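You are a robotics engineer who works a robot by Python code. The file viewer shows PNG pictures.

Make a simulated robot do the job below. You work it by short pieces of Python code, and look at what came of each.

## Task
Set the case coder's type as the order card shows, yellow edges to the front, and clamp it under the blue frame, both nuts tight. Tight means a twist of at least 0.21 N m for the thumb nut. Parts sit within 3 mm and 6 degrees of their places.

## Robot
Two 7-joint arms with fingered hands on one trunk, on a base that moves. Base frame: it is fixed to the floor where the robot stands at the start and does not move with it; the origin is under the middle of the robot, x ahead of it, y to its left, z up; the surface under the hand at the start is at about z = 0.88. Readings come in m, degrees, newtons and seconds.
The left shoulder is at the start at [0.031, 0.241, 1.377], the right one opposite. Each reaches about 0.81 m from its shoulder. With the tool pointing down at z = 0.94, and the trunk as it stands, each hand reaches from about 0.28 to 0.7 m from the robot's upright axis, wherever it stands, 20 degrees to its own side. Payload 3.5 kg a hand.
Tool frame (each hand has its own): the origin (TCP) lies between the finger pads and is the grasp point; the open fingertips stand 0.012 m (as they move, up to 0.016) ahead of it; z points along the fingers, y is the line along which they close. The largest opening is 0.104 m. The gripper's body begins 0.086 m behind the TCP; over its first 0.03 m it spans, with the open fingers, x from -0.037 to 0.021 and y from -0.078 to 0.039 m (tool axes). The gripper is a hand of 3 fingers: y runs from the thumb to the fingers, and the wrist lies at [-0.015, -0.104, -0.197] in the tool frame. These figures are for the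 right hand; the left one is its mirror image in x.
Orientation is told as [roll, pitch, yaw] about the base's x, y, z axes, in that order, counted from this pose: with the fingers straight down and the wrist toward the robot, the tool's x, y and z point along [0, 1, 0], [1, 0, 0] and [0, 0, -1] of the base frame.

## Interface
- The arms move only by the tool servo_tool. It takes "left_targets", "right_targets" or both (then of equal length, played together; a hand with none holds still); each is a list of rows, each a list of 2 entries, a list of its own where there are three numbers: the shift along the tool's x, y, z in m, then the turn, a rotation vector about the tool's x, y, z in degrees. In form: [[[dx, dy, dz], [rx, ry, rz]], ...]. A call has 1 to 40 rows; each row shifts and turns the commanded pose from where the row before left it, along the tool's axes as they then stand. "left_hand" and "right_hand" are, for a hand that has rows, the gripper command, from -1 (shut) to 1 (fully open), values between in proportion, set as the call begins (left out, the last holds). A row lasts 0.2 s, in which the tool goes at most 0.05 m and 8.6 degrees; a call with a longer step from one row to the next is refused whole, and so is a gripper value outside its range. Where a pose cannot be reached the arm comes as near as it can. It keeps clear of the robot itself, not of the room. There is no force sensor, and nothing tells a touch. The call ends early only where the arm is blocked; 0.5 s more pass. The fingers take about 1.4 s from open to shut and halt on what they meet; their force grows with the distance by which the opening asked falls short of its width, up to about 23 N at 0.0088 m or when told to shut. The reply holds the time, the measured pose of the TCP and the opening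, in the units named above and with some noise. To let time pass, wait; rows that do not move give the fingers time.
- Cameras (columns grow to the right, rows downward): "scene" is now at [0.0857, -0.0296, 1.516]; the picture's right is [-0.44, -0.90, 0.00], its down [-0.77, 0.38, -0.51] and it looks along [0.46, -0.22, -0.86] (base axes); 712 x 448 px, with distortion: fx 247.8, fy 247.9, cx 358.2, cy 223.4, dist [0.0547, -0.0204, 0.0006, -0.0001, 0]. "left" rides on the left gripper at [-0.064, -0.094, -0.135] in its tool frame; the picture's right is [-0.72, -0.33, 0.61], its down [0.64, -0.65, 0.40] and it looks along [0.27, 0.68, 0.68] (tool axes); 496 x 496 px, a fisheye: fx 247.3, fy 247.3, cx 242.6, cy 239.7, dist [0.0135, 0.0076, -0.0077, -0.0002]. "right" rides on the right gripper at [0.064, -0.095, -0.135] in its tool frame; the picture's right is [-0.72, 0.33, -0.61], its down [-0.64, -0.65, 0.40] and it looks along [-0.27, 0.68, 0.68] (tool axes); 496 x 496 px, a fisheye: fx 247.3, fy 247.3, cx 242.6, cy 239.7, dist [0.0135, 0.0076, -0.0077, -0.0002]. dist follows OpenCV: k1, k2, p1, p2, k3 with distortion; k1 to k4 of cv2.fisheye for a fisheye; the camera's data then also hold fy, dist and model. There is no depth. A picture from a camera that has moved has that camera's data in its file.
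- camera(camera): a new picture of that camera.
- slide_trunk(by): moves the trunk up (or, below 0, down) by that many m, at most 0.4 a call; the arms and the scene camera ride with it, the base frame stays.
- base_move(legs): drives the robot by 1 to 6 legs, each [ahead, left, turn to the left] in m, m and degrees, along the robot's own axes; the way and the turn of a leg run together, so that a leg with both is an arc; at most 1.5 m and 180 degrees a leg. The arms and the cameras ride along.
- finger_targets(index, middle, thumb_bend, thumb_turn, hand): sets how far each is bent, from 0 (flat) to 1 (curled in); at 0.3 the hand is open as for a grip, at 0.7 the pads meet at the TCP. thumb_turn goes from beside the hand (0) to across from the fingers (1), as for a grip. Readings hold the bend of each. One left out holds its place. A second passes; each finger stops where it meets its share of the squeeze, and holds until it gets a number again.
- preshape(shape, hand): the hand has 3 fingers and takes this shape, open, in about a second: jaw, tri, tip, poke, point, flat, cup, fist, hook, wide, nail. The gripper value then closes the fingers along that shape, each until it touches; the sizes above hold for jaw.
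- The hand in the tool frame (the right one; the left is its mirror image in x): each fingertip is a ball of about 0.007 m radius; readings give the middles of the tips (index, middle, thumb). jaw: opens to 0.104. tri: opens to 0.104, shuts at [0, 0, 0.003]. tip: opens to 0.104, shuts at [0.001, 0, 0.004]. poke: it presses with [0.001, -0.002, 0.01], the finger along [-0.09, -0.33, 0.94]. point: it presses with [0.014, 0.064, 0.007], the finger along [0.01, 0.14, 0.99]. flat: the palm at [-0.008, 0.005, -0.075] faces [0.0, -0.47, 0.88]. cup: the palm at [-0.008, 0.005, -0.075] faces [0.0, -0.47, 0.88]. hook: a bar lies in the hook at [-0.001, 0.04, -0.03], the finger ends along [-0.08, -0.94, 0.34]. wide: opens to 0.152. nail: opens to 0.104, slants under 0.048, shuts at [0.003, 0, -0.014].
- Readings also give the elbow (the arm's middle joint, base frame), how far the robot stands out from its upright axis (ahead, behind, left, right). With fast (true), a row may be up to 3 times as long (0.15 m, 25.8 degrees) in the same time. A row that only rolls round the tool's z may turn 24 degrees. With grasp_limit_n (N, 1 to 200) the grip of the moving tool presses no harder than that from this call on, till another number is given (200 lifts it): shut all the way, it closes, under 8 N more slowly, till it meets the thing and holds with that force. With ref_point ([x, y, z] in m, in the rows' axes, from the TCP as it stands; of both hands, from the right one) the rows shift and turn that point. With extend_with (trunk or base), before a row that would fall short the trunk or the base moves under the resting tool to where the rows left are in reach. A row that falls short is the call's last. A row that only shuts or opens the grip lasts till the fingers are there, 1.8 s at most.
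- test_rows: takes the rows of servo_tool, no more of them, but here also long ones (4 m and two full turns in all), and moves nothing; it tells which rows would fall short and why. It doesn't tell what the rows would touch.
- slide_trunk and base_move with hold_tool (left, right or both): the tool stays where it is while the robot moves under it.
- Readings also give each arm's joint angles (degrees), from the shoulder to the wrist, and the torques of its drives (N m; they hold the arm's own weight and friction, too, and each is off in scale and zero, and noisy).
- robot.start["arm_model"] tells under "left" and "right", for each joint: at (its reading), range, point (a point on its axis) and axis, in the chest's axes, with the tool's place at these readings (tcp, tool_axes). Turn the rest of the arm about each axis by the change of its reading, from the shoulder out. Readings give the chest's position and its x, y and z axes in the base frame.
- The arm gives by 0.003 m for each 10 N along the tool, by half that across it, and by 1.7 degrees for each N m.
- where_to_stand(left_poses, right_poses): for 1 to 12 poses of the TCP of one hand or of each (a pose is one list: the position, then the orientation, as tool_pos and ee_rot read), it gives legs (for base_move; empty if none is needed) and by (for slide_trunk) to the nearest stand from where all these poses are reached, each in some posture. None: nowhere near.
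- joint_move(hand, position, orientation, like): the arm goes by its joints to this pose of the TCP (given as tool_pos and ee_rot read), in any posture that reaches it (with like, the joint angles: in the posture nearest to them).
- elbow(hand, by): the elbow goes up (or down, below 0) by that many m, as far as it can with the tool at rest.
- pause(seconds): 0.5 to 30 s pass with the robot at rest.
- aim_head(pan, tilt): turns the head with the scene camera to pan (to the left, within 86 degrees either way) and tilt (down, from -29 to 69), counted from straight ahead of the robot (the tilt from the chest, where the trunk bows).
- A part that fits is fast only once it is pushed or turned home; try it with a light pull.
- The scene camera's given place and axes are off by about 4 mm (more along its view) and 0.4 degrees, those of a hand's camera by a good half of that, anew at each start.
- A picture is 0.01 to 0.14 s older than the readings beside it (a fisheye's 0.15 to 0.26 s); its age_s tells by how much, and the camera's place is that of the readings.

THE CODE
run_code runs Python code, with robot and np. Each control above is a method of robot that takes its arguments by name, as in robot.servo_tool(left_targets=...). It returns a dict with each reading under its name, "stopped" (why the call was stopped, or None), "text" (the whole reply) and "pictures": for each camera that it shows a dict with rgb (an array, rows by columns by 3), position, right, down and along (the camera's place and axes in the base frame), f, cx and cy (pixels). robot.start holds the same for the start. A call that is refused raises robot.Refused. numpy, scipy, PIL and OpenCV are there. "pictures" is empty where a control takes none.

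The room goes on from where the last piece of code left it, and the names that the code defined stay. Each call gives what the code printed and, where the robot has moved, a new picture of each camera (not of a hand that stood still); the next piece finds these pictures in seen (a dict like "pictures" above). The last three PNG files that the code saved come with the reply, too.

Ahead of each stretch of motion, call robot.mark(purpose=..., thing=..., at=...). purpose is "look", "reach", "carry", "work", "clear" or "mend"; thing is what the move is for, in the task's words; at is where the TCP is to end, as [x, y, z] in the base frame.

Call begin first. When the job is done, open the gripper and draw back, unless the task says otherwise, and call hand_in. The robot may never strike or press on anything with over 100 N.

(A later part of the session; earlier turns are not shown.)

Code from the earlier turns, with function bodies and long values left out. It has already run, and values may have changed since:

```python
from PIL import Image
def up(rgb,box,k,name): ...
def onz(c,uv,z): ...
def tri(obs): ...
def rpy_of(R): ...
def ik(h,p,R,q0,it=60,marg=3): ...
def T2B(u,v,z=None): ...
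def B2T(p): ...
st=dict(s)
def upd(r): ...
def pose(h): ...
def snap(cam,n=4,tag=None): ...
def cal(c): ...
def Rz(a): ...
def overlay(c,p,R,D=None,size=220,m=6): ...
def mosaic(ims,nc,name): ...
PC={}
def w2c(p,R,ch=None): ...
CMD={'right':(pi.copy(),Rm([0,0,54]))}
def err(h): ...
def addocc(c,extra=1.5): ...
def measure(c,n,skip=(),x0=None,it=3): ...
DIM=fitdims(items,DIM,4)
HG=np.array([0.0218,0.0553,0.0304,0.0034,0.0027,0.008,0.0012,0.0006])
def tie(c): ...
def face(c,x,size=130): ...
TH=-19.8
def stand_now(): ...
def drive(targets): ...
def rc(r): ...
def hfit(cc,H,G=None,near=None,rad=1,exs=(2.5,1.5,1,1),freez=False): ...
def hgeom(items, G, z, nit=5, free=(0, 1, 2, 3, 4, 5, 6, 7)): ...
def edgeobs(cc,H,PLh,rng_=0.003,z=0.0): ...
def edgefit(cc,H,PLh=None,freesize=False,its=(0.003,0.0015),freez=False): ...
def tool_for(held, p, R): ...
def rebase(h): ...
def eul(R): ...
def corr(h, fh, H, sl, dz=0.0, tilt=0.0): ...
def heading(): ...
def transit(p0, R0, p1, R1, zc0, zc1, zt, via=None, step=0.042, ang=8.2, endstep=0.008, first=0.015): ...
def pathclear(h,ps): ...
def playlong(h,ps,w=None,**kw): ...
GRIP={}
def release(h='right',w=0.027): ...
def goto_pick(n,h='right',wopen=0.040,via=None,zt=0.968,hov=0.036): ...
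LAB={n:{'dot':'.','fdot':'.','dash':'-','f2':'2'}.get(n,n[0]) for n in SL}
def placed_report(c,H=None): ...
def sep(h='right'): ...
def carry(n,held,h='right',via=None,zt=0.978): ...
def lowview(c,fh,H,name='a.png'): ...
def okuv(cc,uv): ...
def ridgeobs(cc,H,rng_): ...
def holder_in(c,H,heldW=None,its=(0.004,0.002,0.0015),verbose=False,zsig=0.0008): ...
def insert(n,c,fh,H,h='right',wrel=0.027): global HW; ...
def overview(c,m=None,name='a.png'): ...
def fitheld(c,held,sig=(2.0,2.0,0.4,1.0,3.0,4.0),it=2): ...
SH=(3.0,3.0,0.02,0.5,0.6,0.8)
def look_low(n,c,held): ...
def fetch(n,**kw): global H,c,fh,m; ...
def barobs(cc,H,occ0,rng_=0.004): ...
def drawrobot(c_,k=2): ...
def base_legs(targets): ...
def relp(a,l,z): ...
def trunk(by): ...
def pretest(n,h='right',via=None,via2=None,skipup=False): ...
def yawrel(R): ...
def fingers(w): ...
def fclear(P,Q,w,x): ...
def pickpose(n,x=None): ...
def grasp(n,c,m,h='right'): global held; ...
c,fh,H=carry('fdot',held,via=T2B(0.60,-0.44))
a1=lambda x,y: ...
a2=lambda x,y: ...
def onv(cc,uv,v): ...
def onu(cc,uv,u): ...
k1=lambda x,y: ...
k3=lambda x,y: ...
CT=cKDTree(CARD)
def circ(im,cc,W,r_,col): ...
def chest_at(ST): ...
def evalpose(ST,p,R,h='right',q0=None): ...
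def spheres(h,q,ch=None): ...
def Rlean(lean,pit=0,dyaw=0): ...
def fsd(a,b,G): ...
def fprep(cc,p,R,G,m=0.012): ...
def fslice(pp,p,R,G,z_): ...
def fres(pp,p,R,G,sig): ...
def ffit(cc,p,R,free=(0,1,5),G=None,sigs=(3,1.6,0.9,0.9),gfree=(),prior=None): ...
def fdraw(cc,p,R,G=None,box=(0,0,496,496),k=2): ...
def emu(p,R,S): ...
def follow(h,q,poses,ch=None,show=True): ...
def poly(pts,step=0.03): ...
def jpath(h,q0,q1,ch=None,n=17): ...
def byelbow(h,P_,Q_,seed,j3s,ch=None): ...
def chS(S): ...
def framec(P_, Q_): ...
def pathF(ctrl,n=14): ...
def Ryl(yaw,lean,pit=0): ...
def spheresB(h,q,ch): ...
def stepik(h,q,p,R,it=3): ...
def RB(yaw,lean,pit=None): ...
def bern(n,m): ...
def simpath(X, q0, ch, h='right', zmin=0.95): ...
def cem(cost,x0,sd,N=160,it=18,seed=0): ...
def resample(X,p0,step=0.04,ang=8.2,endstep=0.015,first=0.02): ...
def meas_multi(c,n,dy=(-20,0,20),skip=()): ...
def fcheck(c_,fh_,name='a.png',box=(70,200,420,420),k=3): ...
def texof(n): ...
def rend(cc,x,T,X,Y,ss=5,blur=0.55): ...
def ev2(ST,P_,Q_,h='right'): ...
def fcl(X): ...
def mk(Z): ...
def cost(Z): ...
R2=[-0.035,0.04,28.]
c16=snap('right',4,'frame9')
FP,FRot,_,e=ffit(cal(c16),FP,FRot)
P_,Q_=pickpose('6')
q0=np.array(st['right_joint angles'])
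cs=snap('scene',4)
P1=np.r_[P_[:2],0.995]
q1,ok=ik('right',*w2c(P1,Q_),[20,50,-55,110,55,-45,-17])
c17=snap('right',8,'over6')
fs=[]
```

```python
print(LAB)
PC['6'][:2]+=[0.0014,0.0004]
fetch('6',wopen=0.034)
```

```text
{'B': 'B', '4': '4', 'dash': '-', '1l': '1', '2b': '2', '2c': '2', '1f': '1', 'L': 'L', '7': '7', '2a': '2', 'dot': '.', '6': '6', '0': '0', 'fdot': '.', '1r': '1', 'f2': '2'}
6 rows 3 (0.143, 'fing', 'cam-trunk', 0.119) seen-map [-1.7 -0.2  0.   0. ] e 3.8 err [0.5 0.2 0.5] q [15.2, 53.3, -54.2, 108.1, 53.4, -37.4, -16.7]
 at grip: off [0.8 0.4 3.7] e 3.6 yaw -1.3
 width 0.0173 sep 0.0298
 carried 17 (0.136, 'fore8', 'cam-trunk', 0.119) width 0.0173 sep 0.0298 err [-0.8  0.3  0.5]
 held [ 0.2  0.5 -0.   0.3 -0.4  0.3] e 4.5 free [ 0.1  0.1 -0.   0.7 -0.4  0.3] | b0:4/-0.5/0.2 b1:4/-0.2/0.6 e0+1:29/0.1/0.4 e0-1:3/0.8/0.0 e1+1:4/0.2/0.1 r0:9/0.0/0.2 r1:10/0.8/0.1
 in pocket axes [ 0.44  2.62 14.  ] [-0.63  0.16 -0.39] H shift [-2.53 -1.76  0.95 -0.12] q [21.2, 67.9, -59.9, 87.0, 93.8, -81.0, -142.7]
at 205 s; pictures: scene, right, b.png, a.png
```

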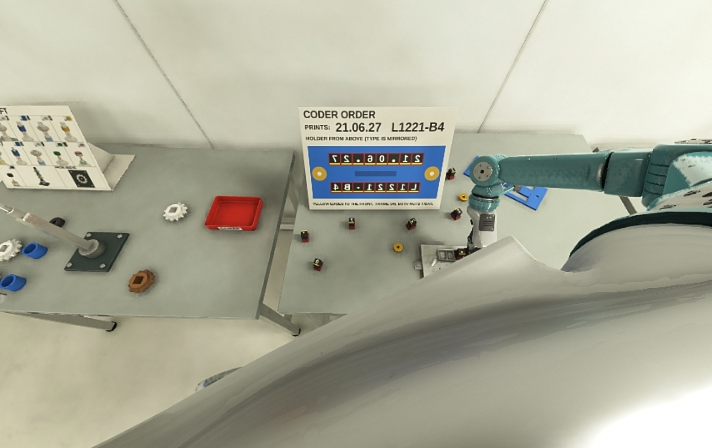

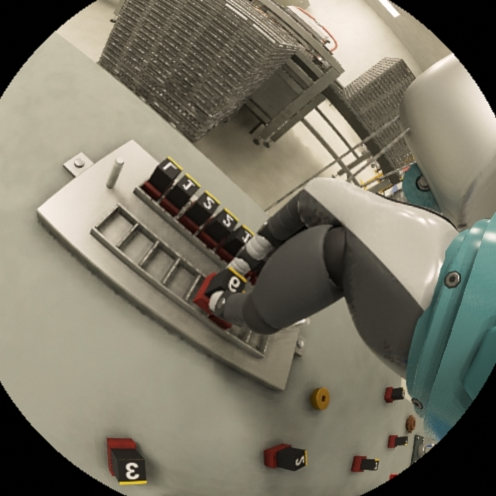

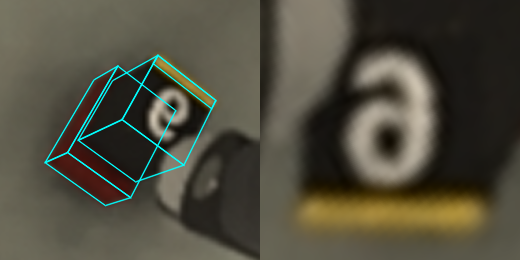

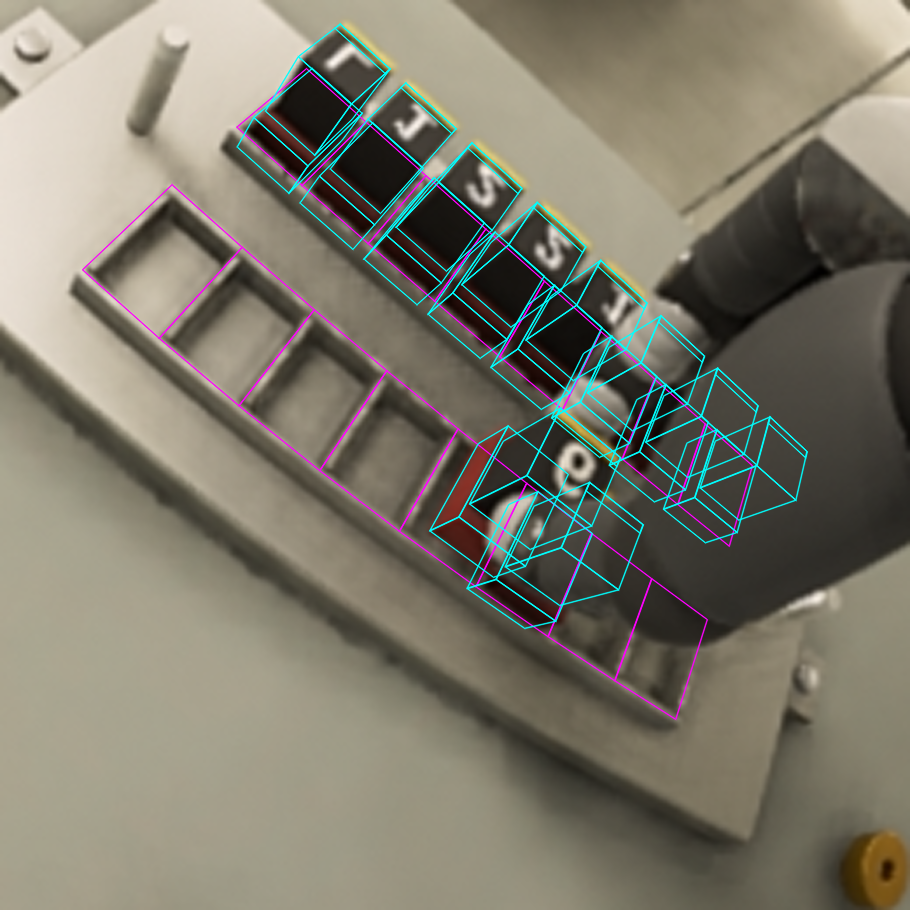

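```python
cq=insert('6',c,fh,H);print(pretest('2a'))
```

```text
inserted: shift in hand px [ 0.  -0.5] 0.97 err [-0.2  0.7 -0.1]
 clearance (0.049, 'fing', 'cam-trunk', 0.327)
True
at 208 s; pictures: scene, right
```

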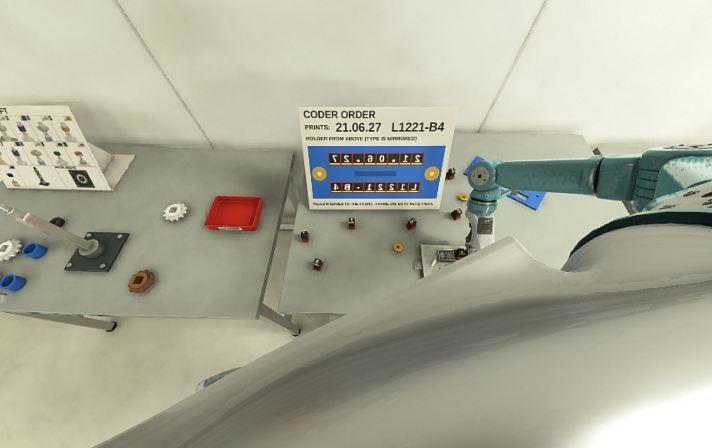

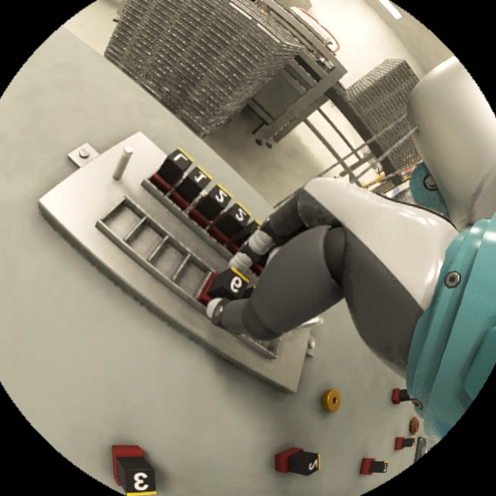

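```python
fetch('2a',wopen=0.034)
```

```text
2a rows 11 (0.048, 'fing', 'cam-trunk', 0.327) seen-map [ 0.6 -0.3  0.  -0.5] e 5.0 err [ 1.   0.7 -0.6] q [27.4, 56.5, -51.9, 76.0, 104.9, -62.1, -95.2]
 at grip: off [ 0.5 -1.6  3.8] e 4.2 yaw -1.6
 width 0.0129 sep 0.028
 carried 13 (0.056, 'fing', 'cam-trunk', 0.326) width 0.0124 sep 0.028 err [-1.3 -0.3 -0.4]
 held [ 1.1  1.1  0.   0.2 -0.5  0.1] e 3.7 free [-0.1  0.1 -0.   0.6 -3.2  1.6] | b0:7/-0.1/0.4 b1:7/0.1/0.3 e0+1:29/0.0/0.4 e0-1:1/1.3/0.0 e1+1:3/-0.0/0.1 e1-1:1/0.9/0.0 r0:9/0.4/0.3 r1:8/0.6/0.0
 in pocket axes [-1.38 -1.74 13.92] [-0.45 -0.   -0.32] H shift [-0.85  0.44  0.13 -0.05] q [24.0, 63.6, -60.6, 88.9, 91.4, -83.0, -135.8]
at 216 s; pictures: scene, right, b.png, a.png
```

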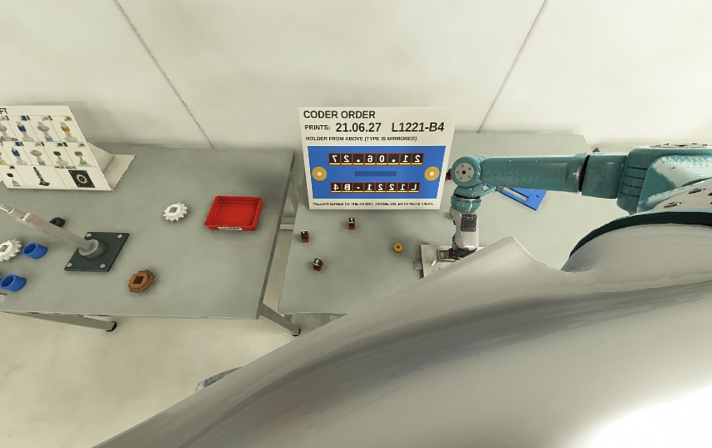

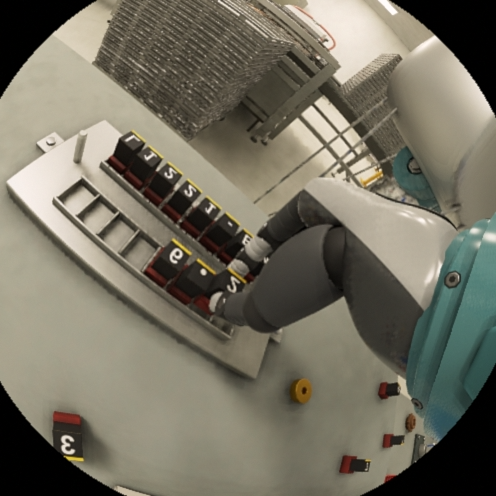

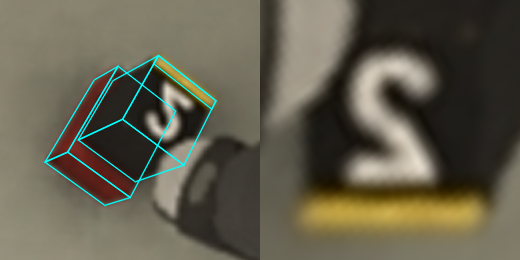

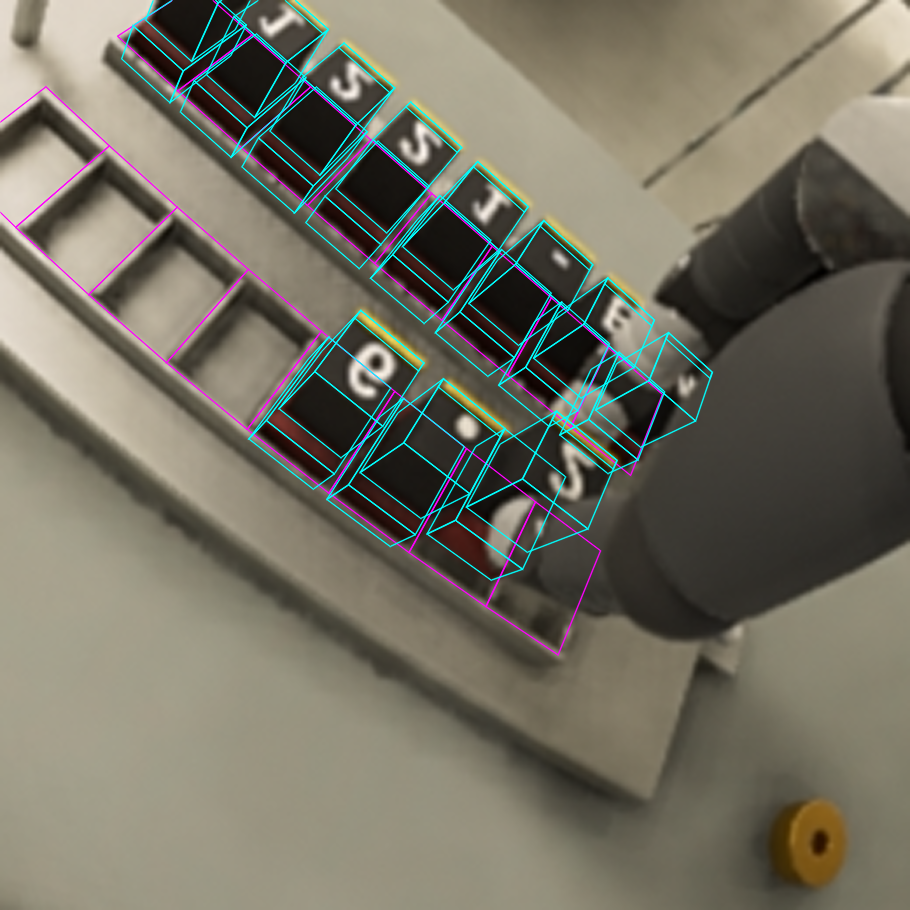

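```python
cc=cal(c);ff=fitheld(dict(c,occ=fh['cc']['occ']),fh,(3,3,0.02,4,4,4),it=1)
up(c['rgb'],(180,255,260,330),7,'x.png');raw=np.array(Image.open('x.png').convert('RGB').resize((420,420)))
mosaic([overlay(cc,*fh['W'],size=420,m=10),overlay(cc,*ff['W'],size=420,m=10),raw],3,'a.png');print(SH,fh['e'],ff['e'],ff['d'],(ff['W'][0]-fh['W'][0])@Rz(H[3])*1e3,HG,DIM)
```

```text
(3.0, 3.0, 0.02, 0.5, 0.6, 0.8) 3.7355588027308326 3.689818546032936 [-0.10713069  0.10868961 -0.00025658  0.6235557  -3.16017689  1.64867516] [0.17257456 1.36800519 0.04618589] [0.02185 0.0555  0.0306  0.0036  0.003   0.009   0.002   0.0005 ] [0.02559503 0.01805264 0.0130329  0.01763515 0.01666276 0.03469785 0.00237206]
at 216 s; pictures: x.png, a.png
```

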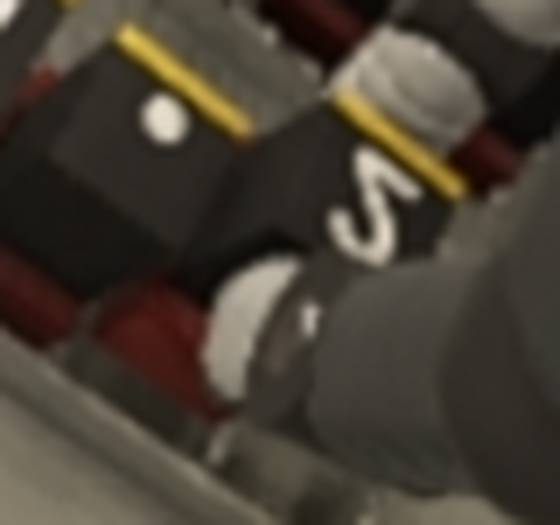

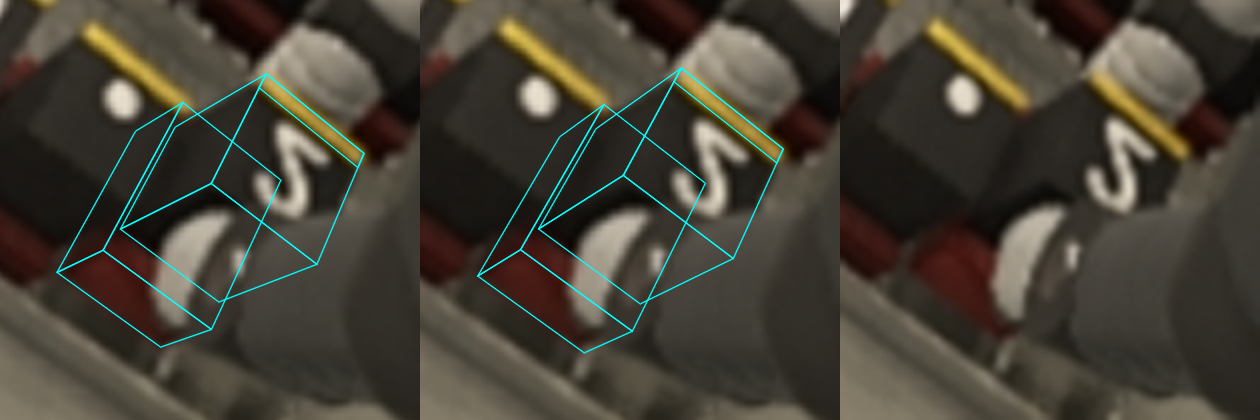

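```python
fh['W']=(fh['W'][0]+0.25*(ff['W'][0]-fh['W'][0]),fh['W'][1])
cq=insert('2a',c,fh,H);print(pretest('0'))
```

```text
inserted: shift in hand px [0. 0.] 0.98 err [ 1.4 -0.6  1.1]
 clearance (0.138, 'fore8', 'cam-trunk', 0.216)
True
at 219 s; pictures: scene, right
```

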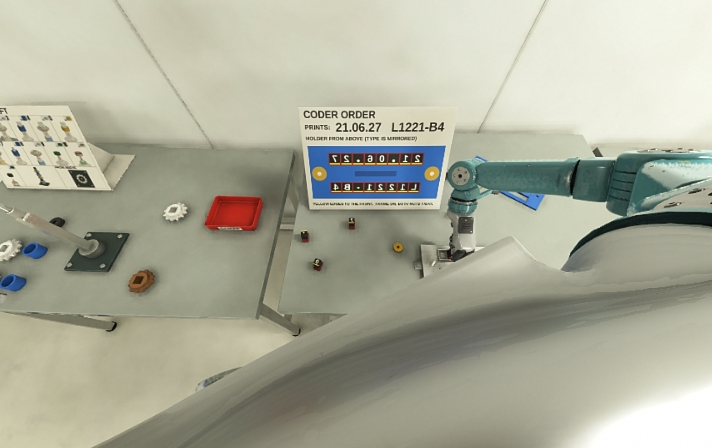

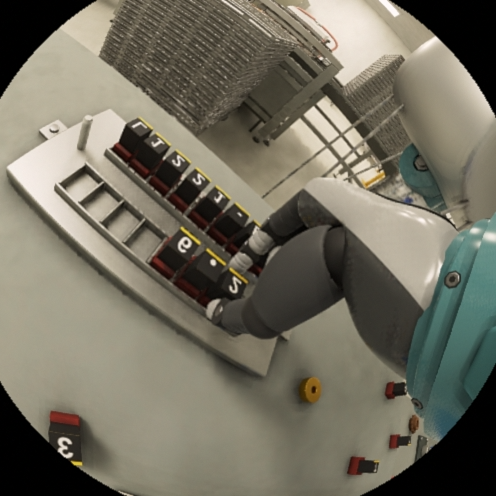

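```python
fetch('0',wopen=0.034)
```

```text
0 rows 13 (0.135, 'fore8', 'cam-trunk', 0.217) seen-map [ 1.   2.2  0.  -2.1] e 4.9 err [2.5 0.8 0.4] q [44.9, 10.8, -66.1, 61.0, 82.0, -82.1, -99.1]
 at grip: off [-2.2 -0.2  4.4] e 9.0 yaw 11.9
 width 0.0169 sep 0.0294
 carried 16 (0.146, 'fore8', 'cam-trunk', 0.212) width 0.0179 sep 0.0287 err [ 0.3 -0.6  0.6]
 held [ 2.3  0.9 -0.   0.7 -0.7  0.9] e 4.6 free [ 0.  -0.  -0.   2.2 -0.2  1. ] | b0:3/-0.9/0.3 b1:3/-0.1/0.5 e0+1:29/0.0/0.3 e0-1:4/0.8/0.1 e1+1:4/-0.4/0.1 e1-1:8/0.8/0.3 r0:7/-0.0/0.3 r1:6/0.0/0.1
 in pocket axes [-1.65 -3.17 14.69] [-0.45  0.76 -1.16] H shift [ 1.62 -0.14  0.37  0.08] q [18.4, 70.7, -58.8, 86.8, 94.2, -79.9, -145.4]
at 229 s; pictures: scene, right, b.png, a.png
```

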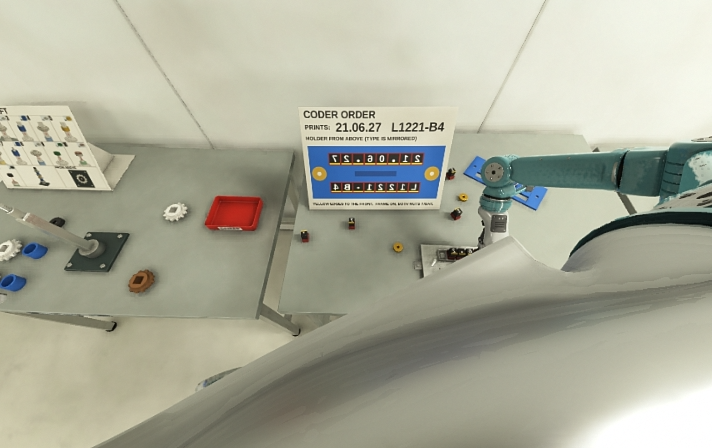

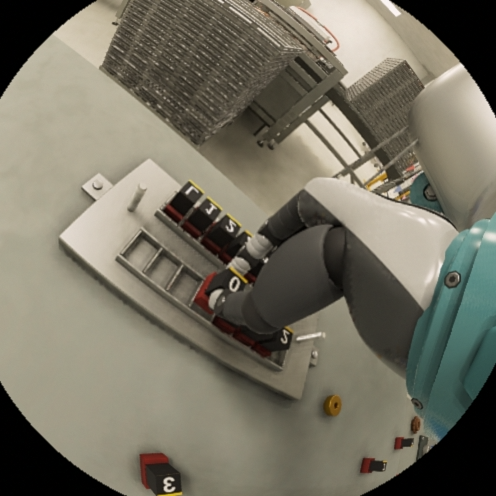

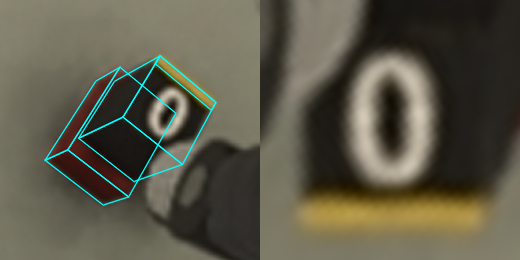

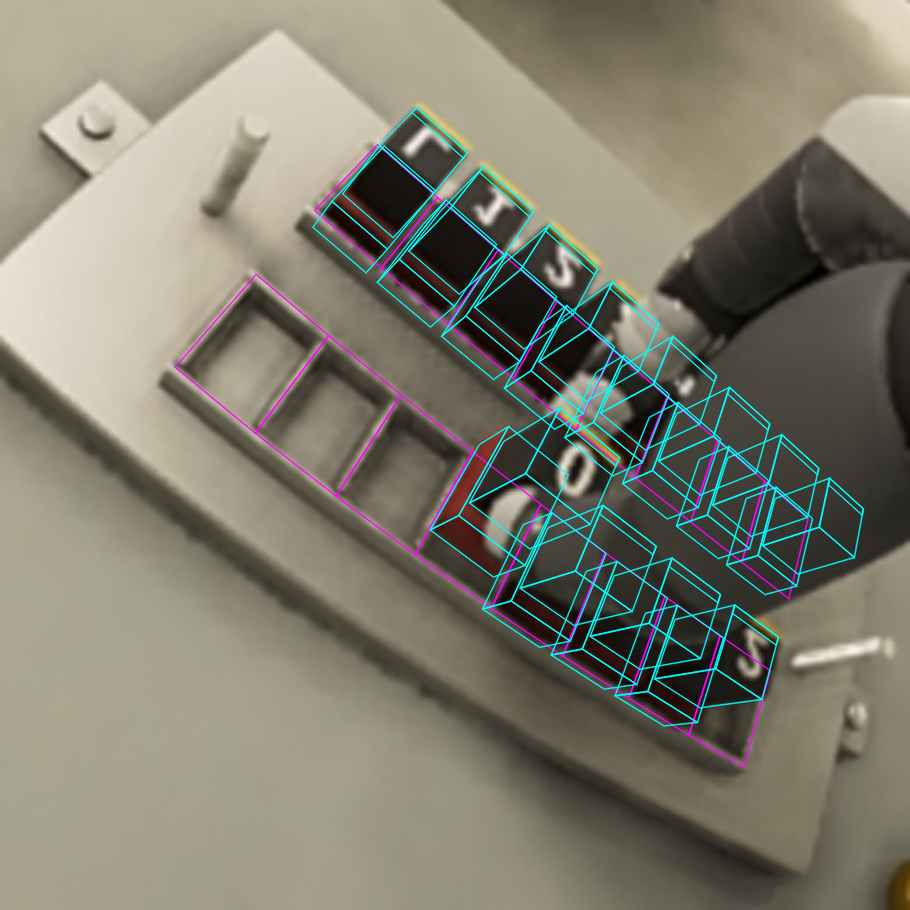

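```python
cq=insert('0',c,fh,H);print(pretest('dot'))
```

```text
inserted: shift in hand px [-0.25  0.5 ] 0.96 err [ 1.  -0.7  0.1]
 clearance (0.068, 'fing', 'cam-trunk', 0.086)
True
at 231 s; pictures: scene, right
```

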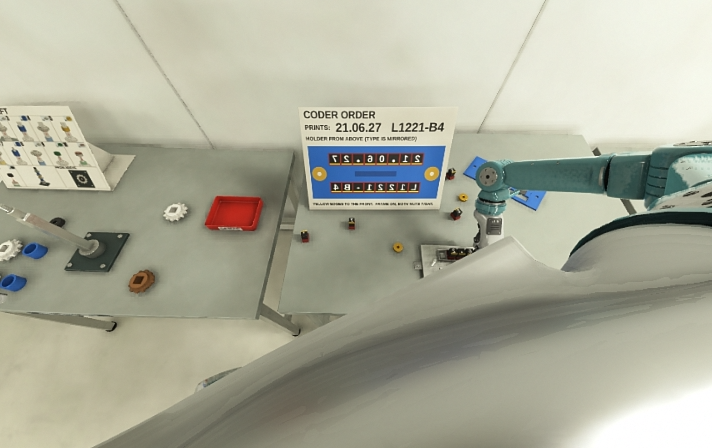

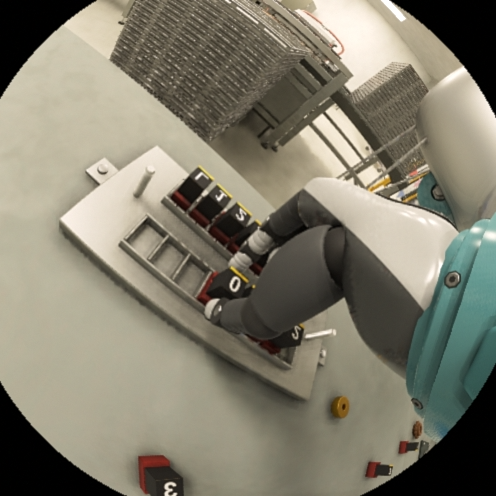

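```python
fetch('dot',wopen=0.034)
```

```text
dot rows 24 (0.068, 'fing', 'cam-trunk', 0.087) seen-map [-0.6  3.2  0.   0.4] e 9.2 err [0.1 0.5 1. ] q [22.6, -3.1, -46.1, 75.3, -20.8, -78.6, 69.8]
 at grip: off [ 0.6 -0.8  3.1] e 7.2 yaw -1.3
 width 0.0134 sep 0.0284
 carried 26 (0.076, 'fing', 'cam-trunk', 0.086) width 0.0134 sep 0.0284 err [0.7 1.1 0.8]
 held [-0.5 -0.3  0.   0.1 -0.5  0.4] e 4.4 free [ 0.1 -0.   0.  -0.  -0.7  0.3] | b0:2/-0.5/0.3 b1:2/-0.5/0.6 e0+1:29/0.1/0.4 e0-1:4/0.9/0.1 e1+1:1/-1.2/0.0 e1-1:8/0.5/0.3 r0:5/-0.1/0.3 r1:4/-0.5/0.1
 in pocket axes [ 1.01 -0.58 15.05] [-0.74  0.15 -0.36] H shift [ 0.68  2.62  0.2  -0.05] q [32.1, 74.2, -78.5, 84.9, 101.3, -73.9, -150.1]
at 246 s; pictures: scene, right, b.png, a.png
```

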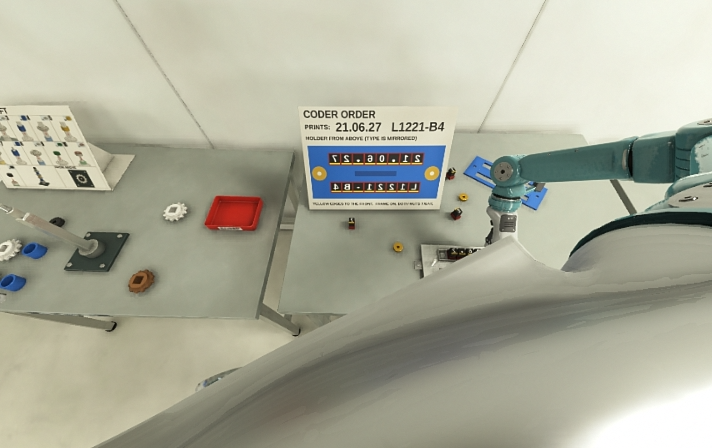

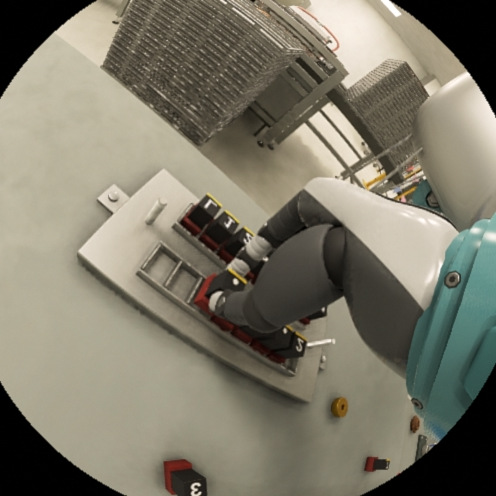

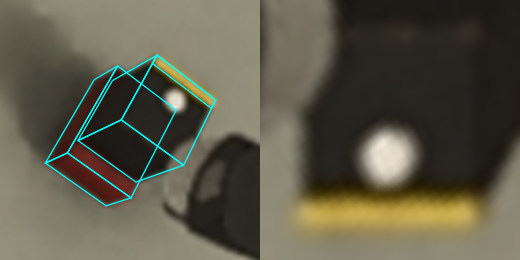

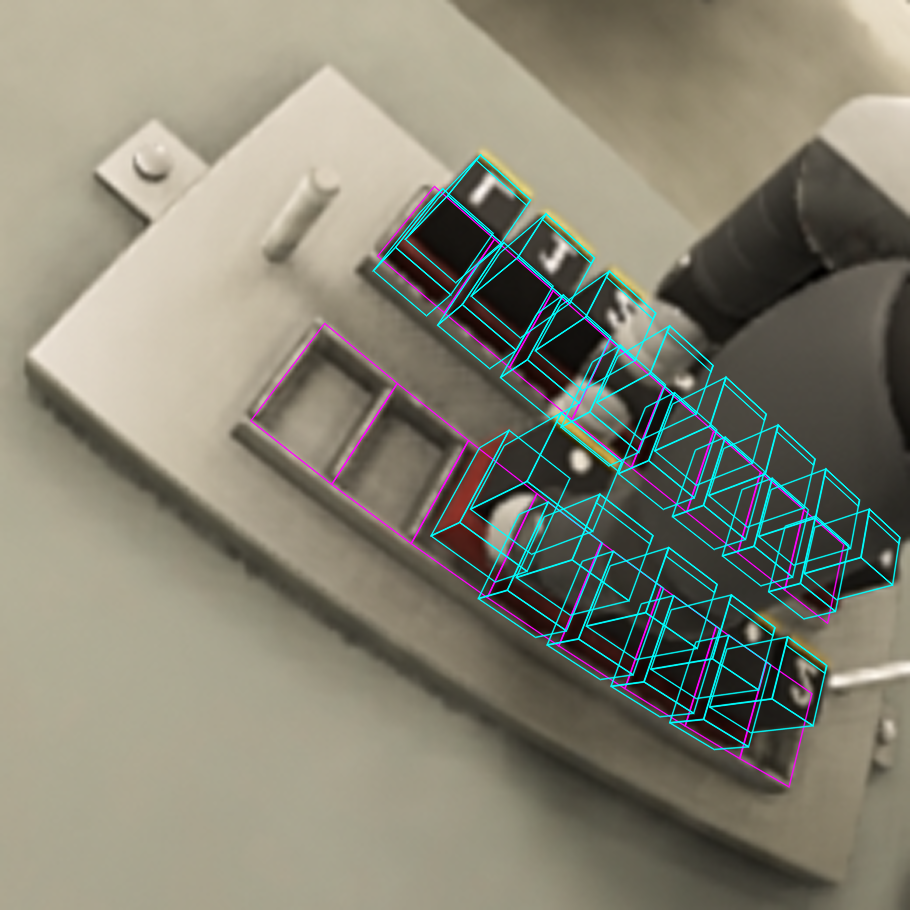

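```python
cq=insert('dot',c,fh,H);print(pretest('7'));print(pretest('7',via2=T2B(0.42,-0.1)))
```

```text
inserted: shift in hand px [0. 0.] 0.98 err [ 1.3 -0.3  2.2]
 clearance (0.03, 'fing', 'cam-trunk', 0.103)
True
 clearance (0.03, 'fing', 'cam-trunk', 0.103)
True
at 248 s; pictures: scene, right
```

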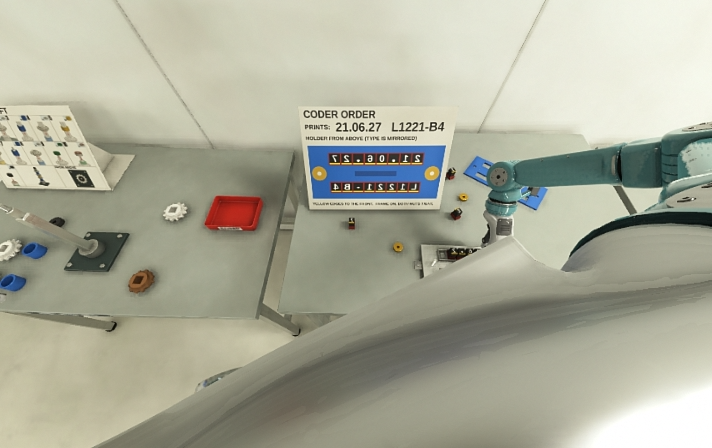

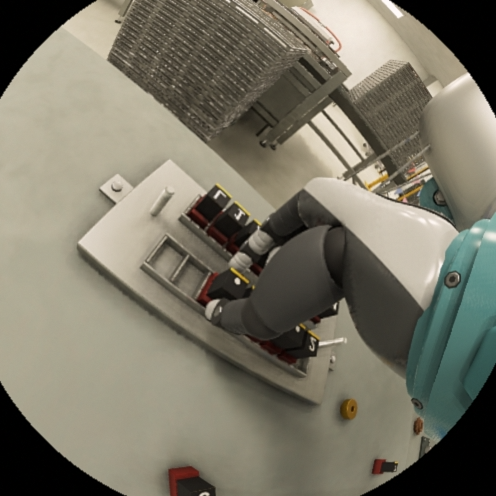

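```python
fetch('7',wopen=0.034)
```

```text
7 rows 25 (0.03, 'fing', 'cam-trunk', 0.123) seen-map [-0.6  0.8  0.  -0.3] e 10.1 err [-0.6 -0.7  0.7] q [21.0, 24.2, -51.3, 95.4, -5.3, -80.5, 77.9]
 at grip: off [ 0.5 -1.4  3.5] e 8.6 yaw -0.3
 width 0.0131 sep 0.028
 carried 12 (0.038, 'fing', 'cam-trunk', 0.101) width 0.0128 sep 0.028 err [ 0.1 -0.4  0.5]
 held [-0.2 -0.9  0.   0.5 -0.6  0.5] e 5.7 free [ 0.1 -0.1  0.   0.2  0.2  0.5] | b0:8/-0.1/0.3 b1:8/-0.1/0.5 e0+1:9/-0.4/0.4 e0-1:29/0.0/0.1 e1+1:8/0.1/0.1 e1-1:6/0.8/0.3 r0:3/-0.3/0.1 r1:2/0.1/0.1
 in pocket axes [ 1.36 -0.35 14.9 ] [ 0.43 -0.29 -0.98] H shift [-1.69  0.08  0.15  0.36] q [-20.1, 67.7, -42.4, 122.8, -14.9, -62.8, 107.2]
at 260 s; pictures: scene, right, b.png, a.png
```

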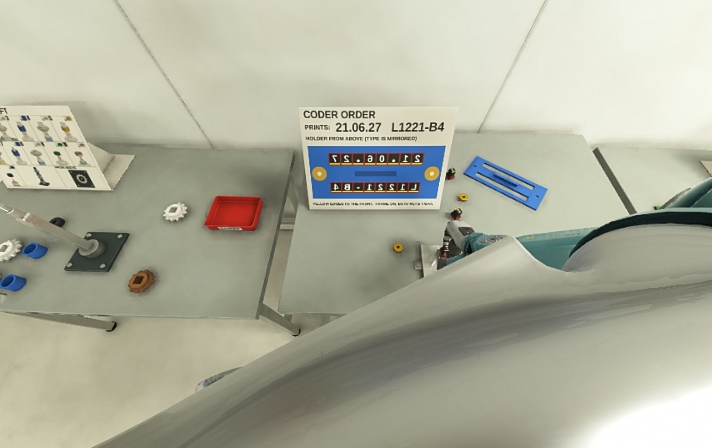

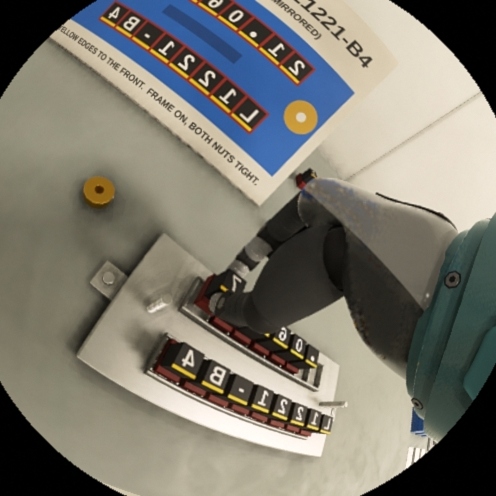

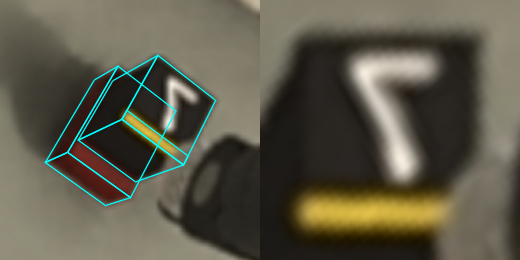

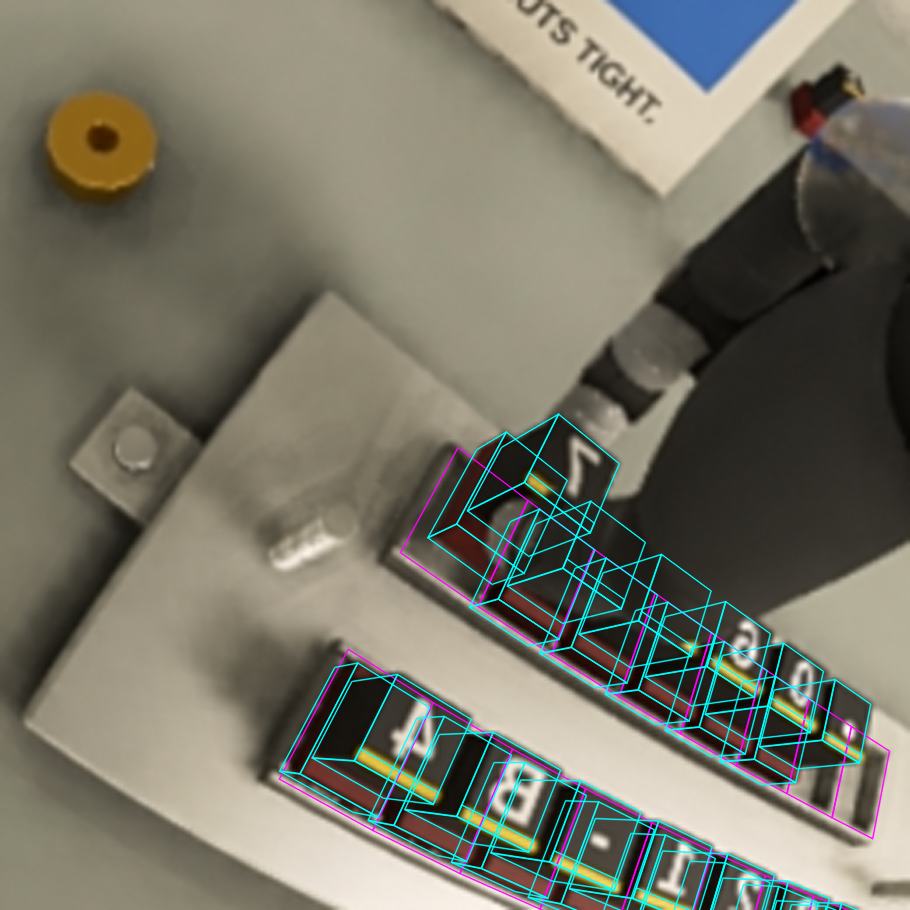

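```python
cq=insert('7',c,fh,H)
cs=snap('scene',6,'R2scene');up(cs['rgb'],(0,90,356,350),4,'a.png')
cl_=snap('left',6,'R2left');up(cl_['rgb'],(100,0,496,450),2.4,'b.png')
```

```text
inserted: shift in hand px [0. 0.] 0.99 err [-0.4 -0.   1.8]
at 263 s; pictures: scene, right, a.png, b.png
```

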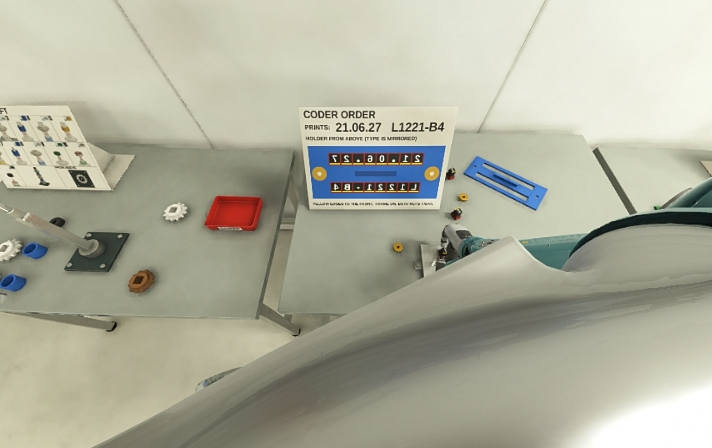

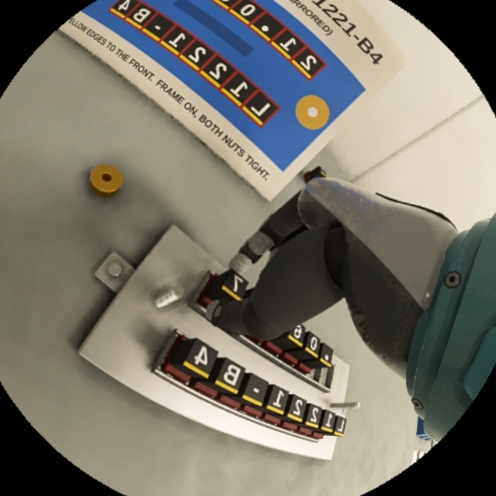

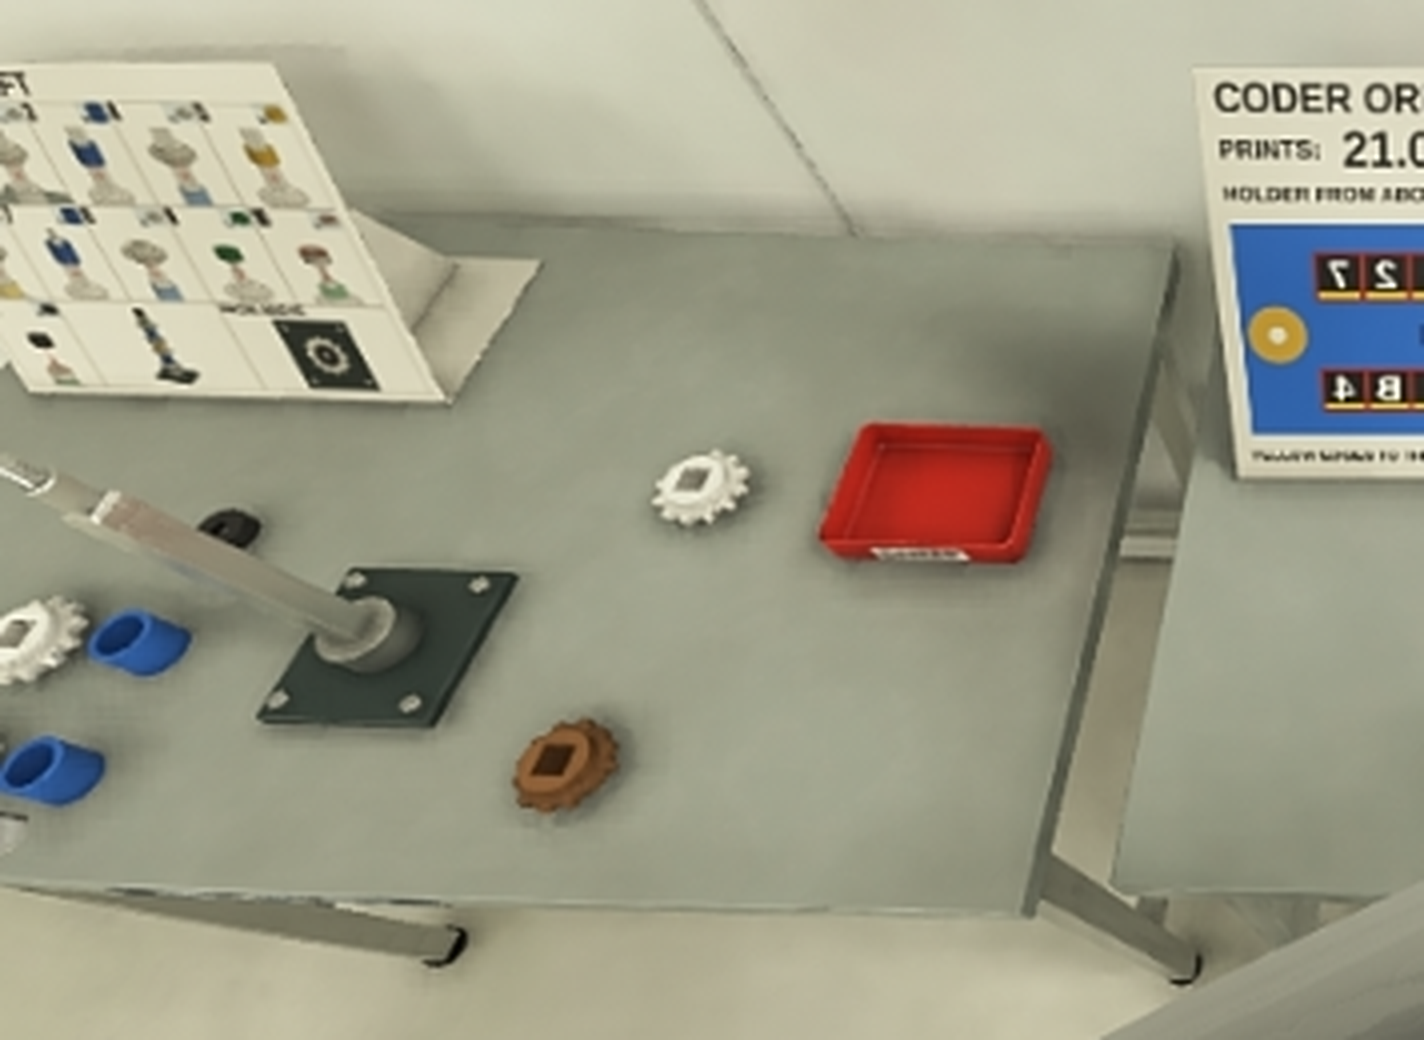

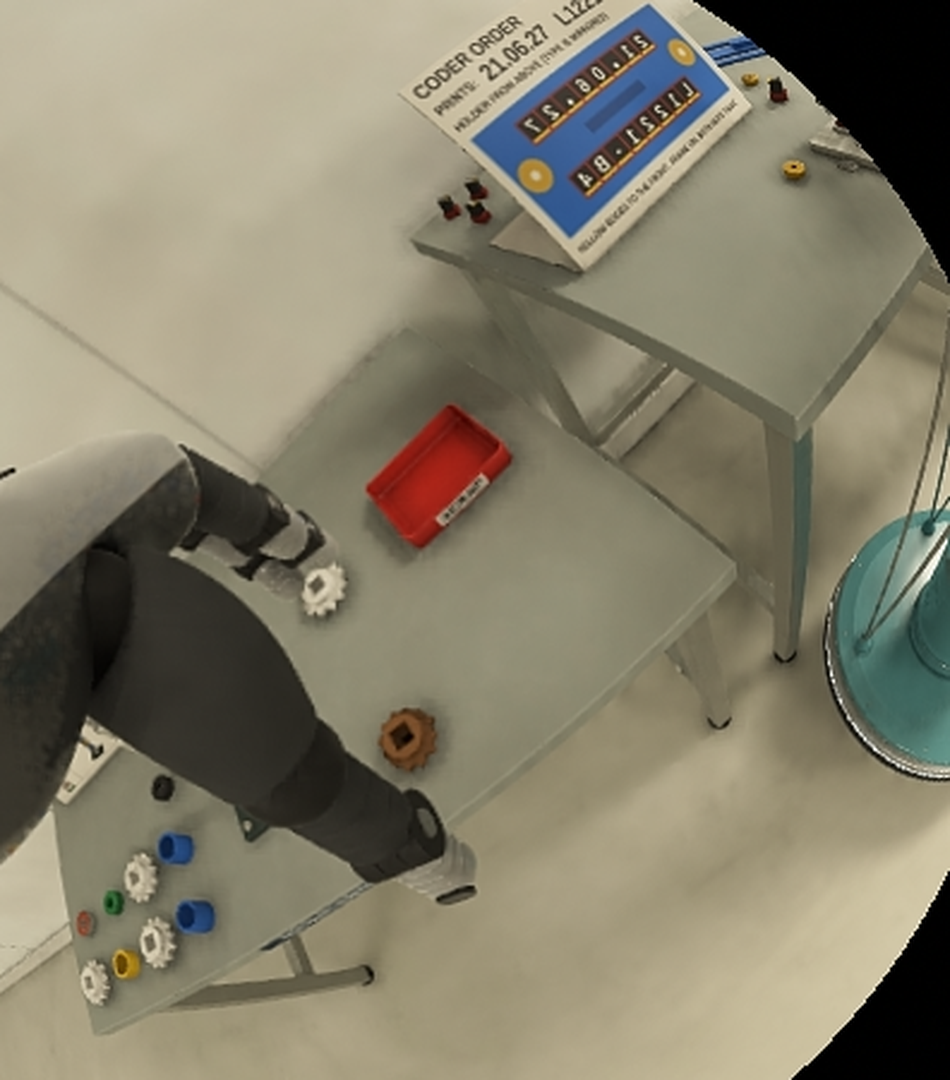

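```python
S_=cal(cs);L_=cal(cl_)
def t2(a,b):
    r_=tri([(S_,(a[0]/4-.375,90+a[1]/4-.375)),(L_,(100+b[0]/2.4-.3,b[1]/2.4-.3))]);P_=r_[0] if isinstance(r_,tuple) else r_;return B2T(P_[:2]).round(3),round(P_[2],3),(np.round(r_[1],4) if isinstance(r_,tuple) else '')
for nm,a,b in[('front right',(1026,908),(735,570)),('back right',(1170,241),(407,327)),('brown gear',(555,762),(402,738)),('white gear',(693,478),(318,585)),('our corner',(1114,880),(797,418)),('nb foot',(1185,978),(718,722)),('card top left',(1193,68),(398,95))]: print(nm,t2(a,b))
print(stand_now(),st['stands out'],[B2T(onz(S_,(x/4,90+y/4),0.72)[:2]).round(3) for x,y in[(370,630),(10,880),(600,895)]])
```

```text
front right (array([0.182, 0.374]), np.float64(0.744), array([[ 0.2,  1.2],
       [-1.3, -0.7]]))
back right (array([0.879, 0.374]), np.float64(0.766), array([[ 0.5,  1. ],
       [-1. , -0.3]]))
brown gear (array([0.28 , 0.752]), np.float64(0.781), array([[ 0. ,  0. ],
       [-0.1, -0. ]]))
white gear (array([0.539, 0.745]), np.float64(0.79), array([[ 0.2,  0.3],
       [-0.4, -0.1]]))
our corner (array([0.18 , 0.268]), np.float64(0.88), array([[ 0.2,  1. ],
       [-1.1, -0.5]]))
nb foot (array([0.225, 0.427]), np.float64(-0.031), array([[-0.1, -0.9],
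       [ 0.7,  0.5]]))
card top left (array([0.645, 0.233]), np.float64(1.146), array([[-0.1, -0.2],
       [ 0.1,  0. ]]))
[-0.0285022   0.04256142 28.1       ] [0.423, 0.24, 0.577, 0.582] [array([0.412, 1.024]), array([0.186, 1.198]), array([0.191, 0.718])]
at 263 s; pictures: none, as the robot has not moved
```

```python
print(CT.data[:,2].max(),np.array([B2T(x[:2]) for x in CT.data]).min(0),np.array([B2T(x[:2]) for x in CT.data]).max(0))
STs=np.array([[u,v,hd,dz] for u in(-0.02,) for v in np.arange(0.4,0.86,0.05) for hd in np.arange(30,91,10) for dz in(-0.11,-0.08,-0.04,0.0)])
PC['f2']=PC.pop('hC');out=[]
for lean in(-30,-15,0,15,30):
  for pit in(0,-10,10):
    GRIP['f2']=(90,lean,pit);P_,Q_=pickpose('f2')
    best=np.full(len(STs),-99.);bq=np.zeros((len(STs),7));bi=np.zeros((len(STs),3))
    for sd in([23,50,-48,60,-8,-70,101],[-10,60,20,60,-40,-70,130],[60,70,-80,60,20,-70,110]):
        s_,q_,inf=evalpose(STs,P_,Q_,q0=np.array(sd,float));s2,_,_=evalpose(STs,P_+[0,0,0.045],Q_,q0=q_);s_=np.minimum(s_,s2);b_=s_>best;best[b_]=s_[b_];bq[b_]=q_[b_];bi[b_]=inf[b_]
    i=best.argmax();print(lean,pit,STs[i].round(2),best[i].round(),bq[i].round(),bi[i].round(3),'wrist',B2T((P_+Q_@[-0.015,-0.104,-0.197])[:2]).round(2),'n>15',(best>15).sum());out.append((lean,pit,best,bq))
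```

```text
1.1480000000000001 [ 0.492002 -0.187   ] [0.685962 0.234   ]
-30 0 [-0.02  0.4  30.   -0.11] -99.0 [0. 0. 0. 0. 0. 0. 0.] [0. 0. 0.] wrist [0.79 0.32] n>15 0
-30 -10 [-0.02  0.4  70.   -0.11] 23.0 [ 39.  82. -83.  36.  65. -60.  71.] [23.714  0.325  0.051] wrist [0.76 0.33] n>15 3
-30 10 [-0.02  0.4  30.   -0.11] -99.0 [0. 0. 0. 0. 0. 0. 0.] [0. 0. 0.] wrist [0.83 0.31] n>15 0
-15 0 [-0.02  0.4  80.   -0.11] 18.0 [ -7.  90. -88.  33. 146. -34.  49.] [18.015  0.332  0.045] wrist [0.76 0.28] n>15 2
-15 -10 [-0.02  0.45 80.   -0.11] 32.0 [-17.  91. -90.  44. 131. -17.  71.] [32.089  0.333  0.065] wrist [0.73 0.3 ] n>15 16
-15 10 [-0.02  0.4  30.   -0.11] -99.0 [0. 0. 0. 0. 0. 0. 0.] [0. 0. 0.] wrist [0.79 0.26] n>15 0
0 0 [-0.02  0.45 70.   -0.08] 2.0 [ 14.  89. -96.  38. 135. -20.  54.] [26.161  0.332  0.003] wrist [0.73 0.24] n>15 0
0 -10 [-0.02  0.5  80.   -0.11] 13.0 [ -17.   84. -117.   40.   85.   15.  149.] [22.595  0.328  0.038] wrist [0.7  0.26] n>15 0
0 10 [-0.02  0.4  70.   -0.11] -2.0 [ 12.  91. -79.  33. 138. -38.  42.] [20.94   0.333 -0.003] wrist [0.76 0.22] n>15 0
15 0 [-0.02  0.4  90.   -0.08] -7.0 [ -24.   69. -142.   34.  -58.  -37.  -22.] [ 5.26   0.3   -0.015] wrist [0.7 0.2] n>15 0
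15 -10 [-0.02  0.4  90.    0.  ] -10.0 [-41.  59. -54.  18.  75.   3. 136.] [ 5.599  0.269 -0.019] wrist [0.68 0.22] n>15 0
15 10 [-0.02  0.4  60.   -0.11] -8.0 [  4.  92. -53.  47. 120. -27.  54.] [35.436  0.333 -0.015] wrist [0.73 0.18] n>15 0
30 0 [-0.02  0.5  60.   -0.11] -14.0 [-35.  58.  53.  44.  72. -32.  37.] [30.903  0.288 -0.027] wrist [0.67 0.16] n>15 0
30 -10 [-0.02  0.4  90.   -0.11] -14.0 [ 105.  144. -132.   54.   37.   -9.  113.] [ 2.979  0.254 -0.018] wrist [0.65 0.19] n>15 0
30 10 [-0.02  0.4  80.   -0.08] -11.0 [ -21.   71. -132.   24.  -61.  -46.  -23.] [11.915  0.303 -0.022] wrist [0.7  0.14] n>15 0
at 263 s; pictures: none, as the robot has not moved
```

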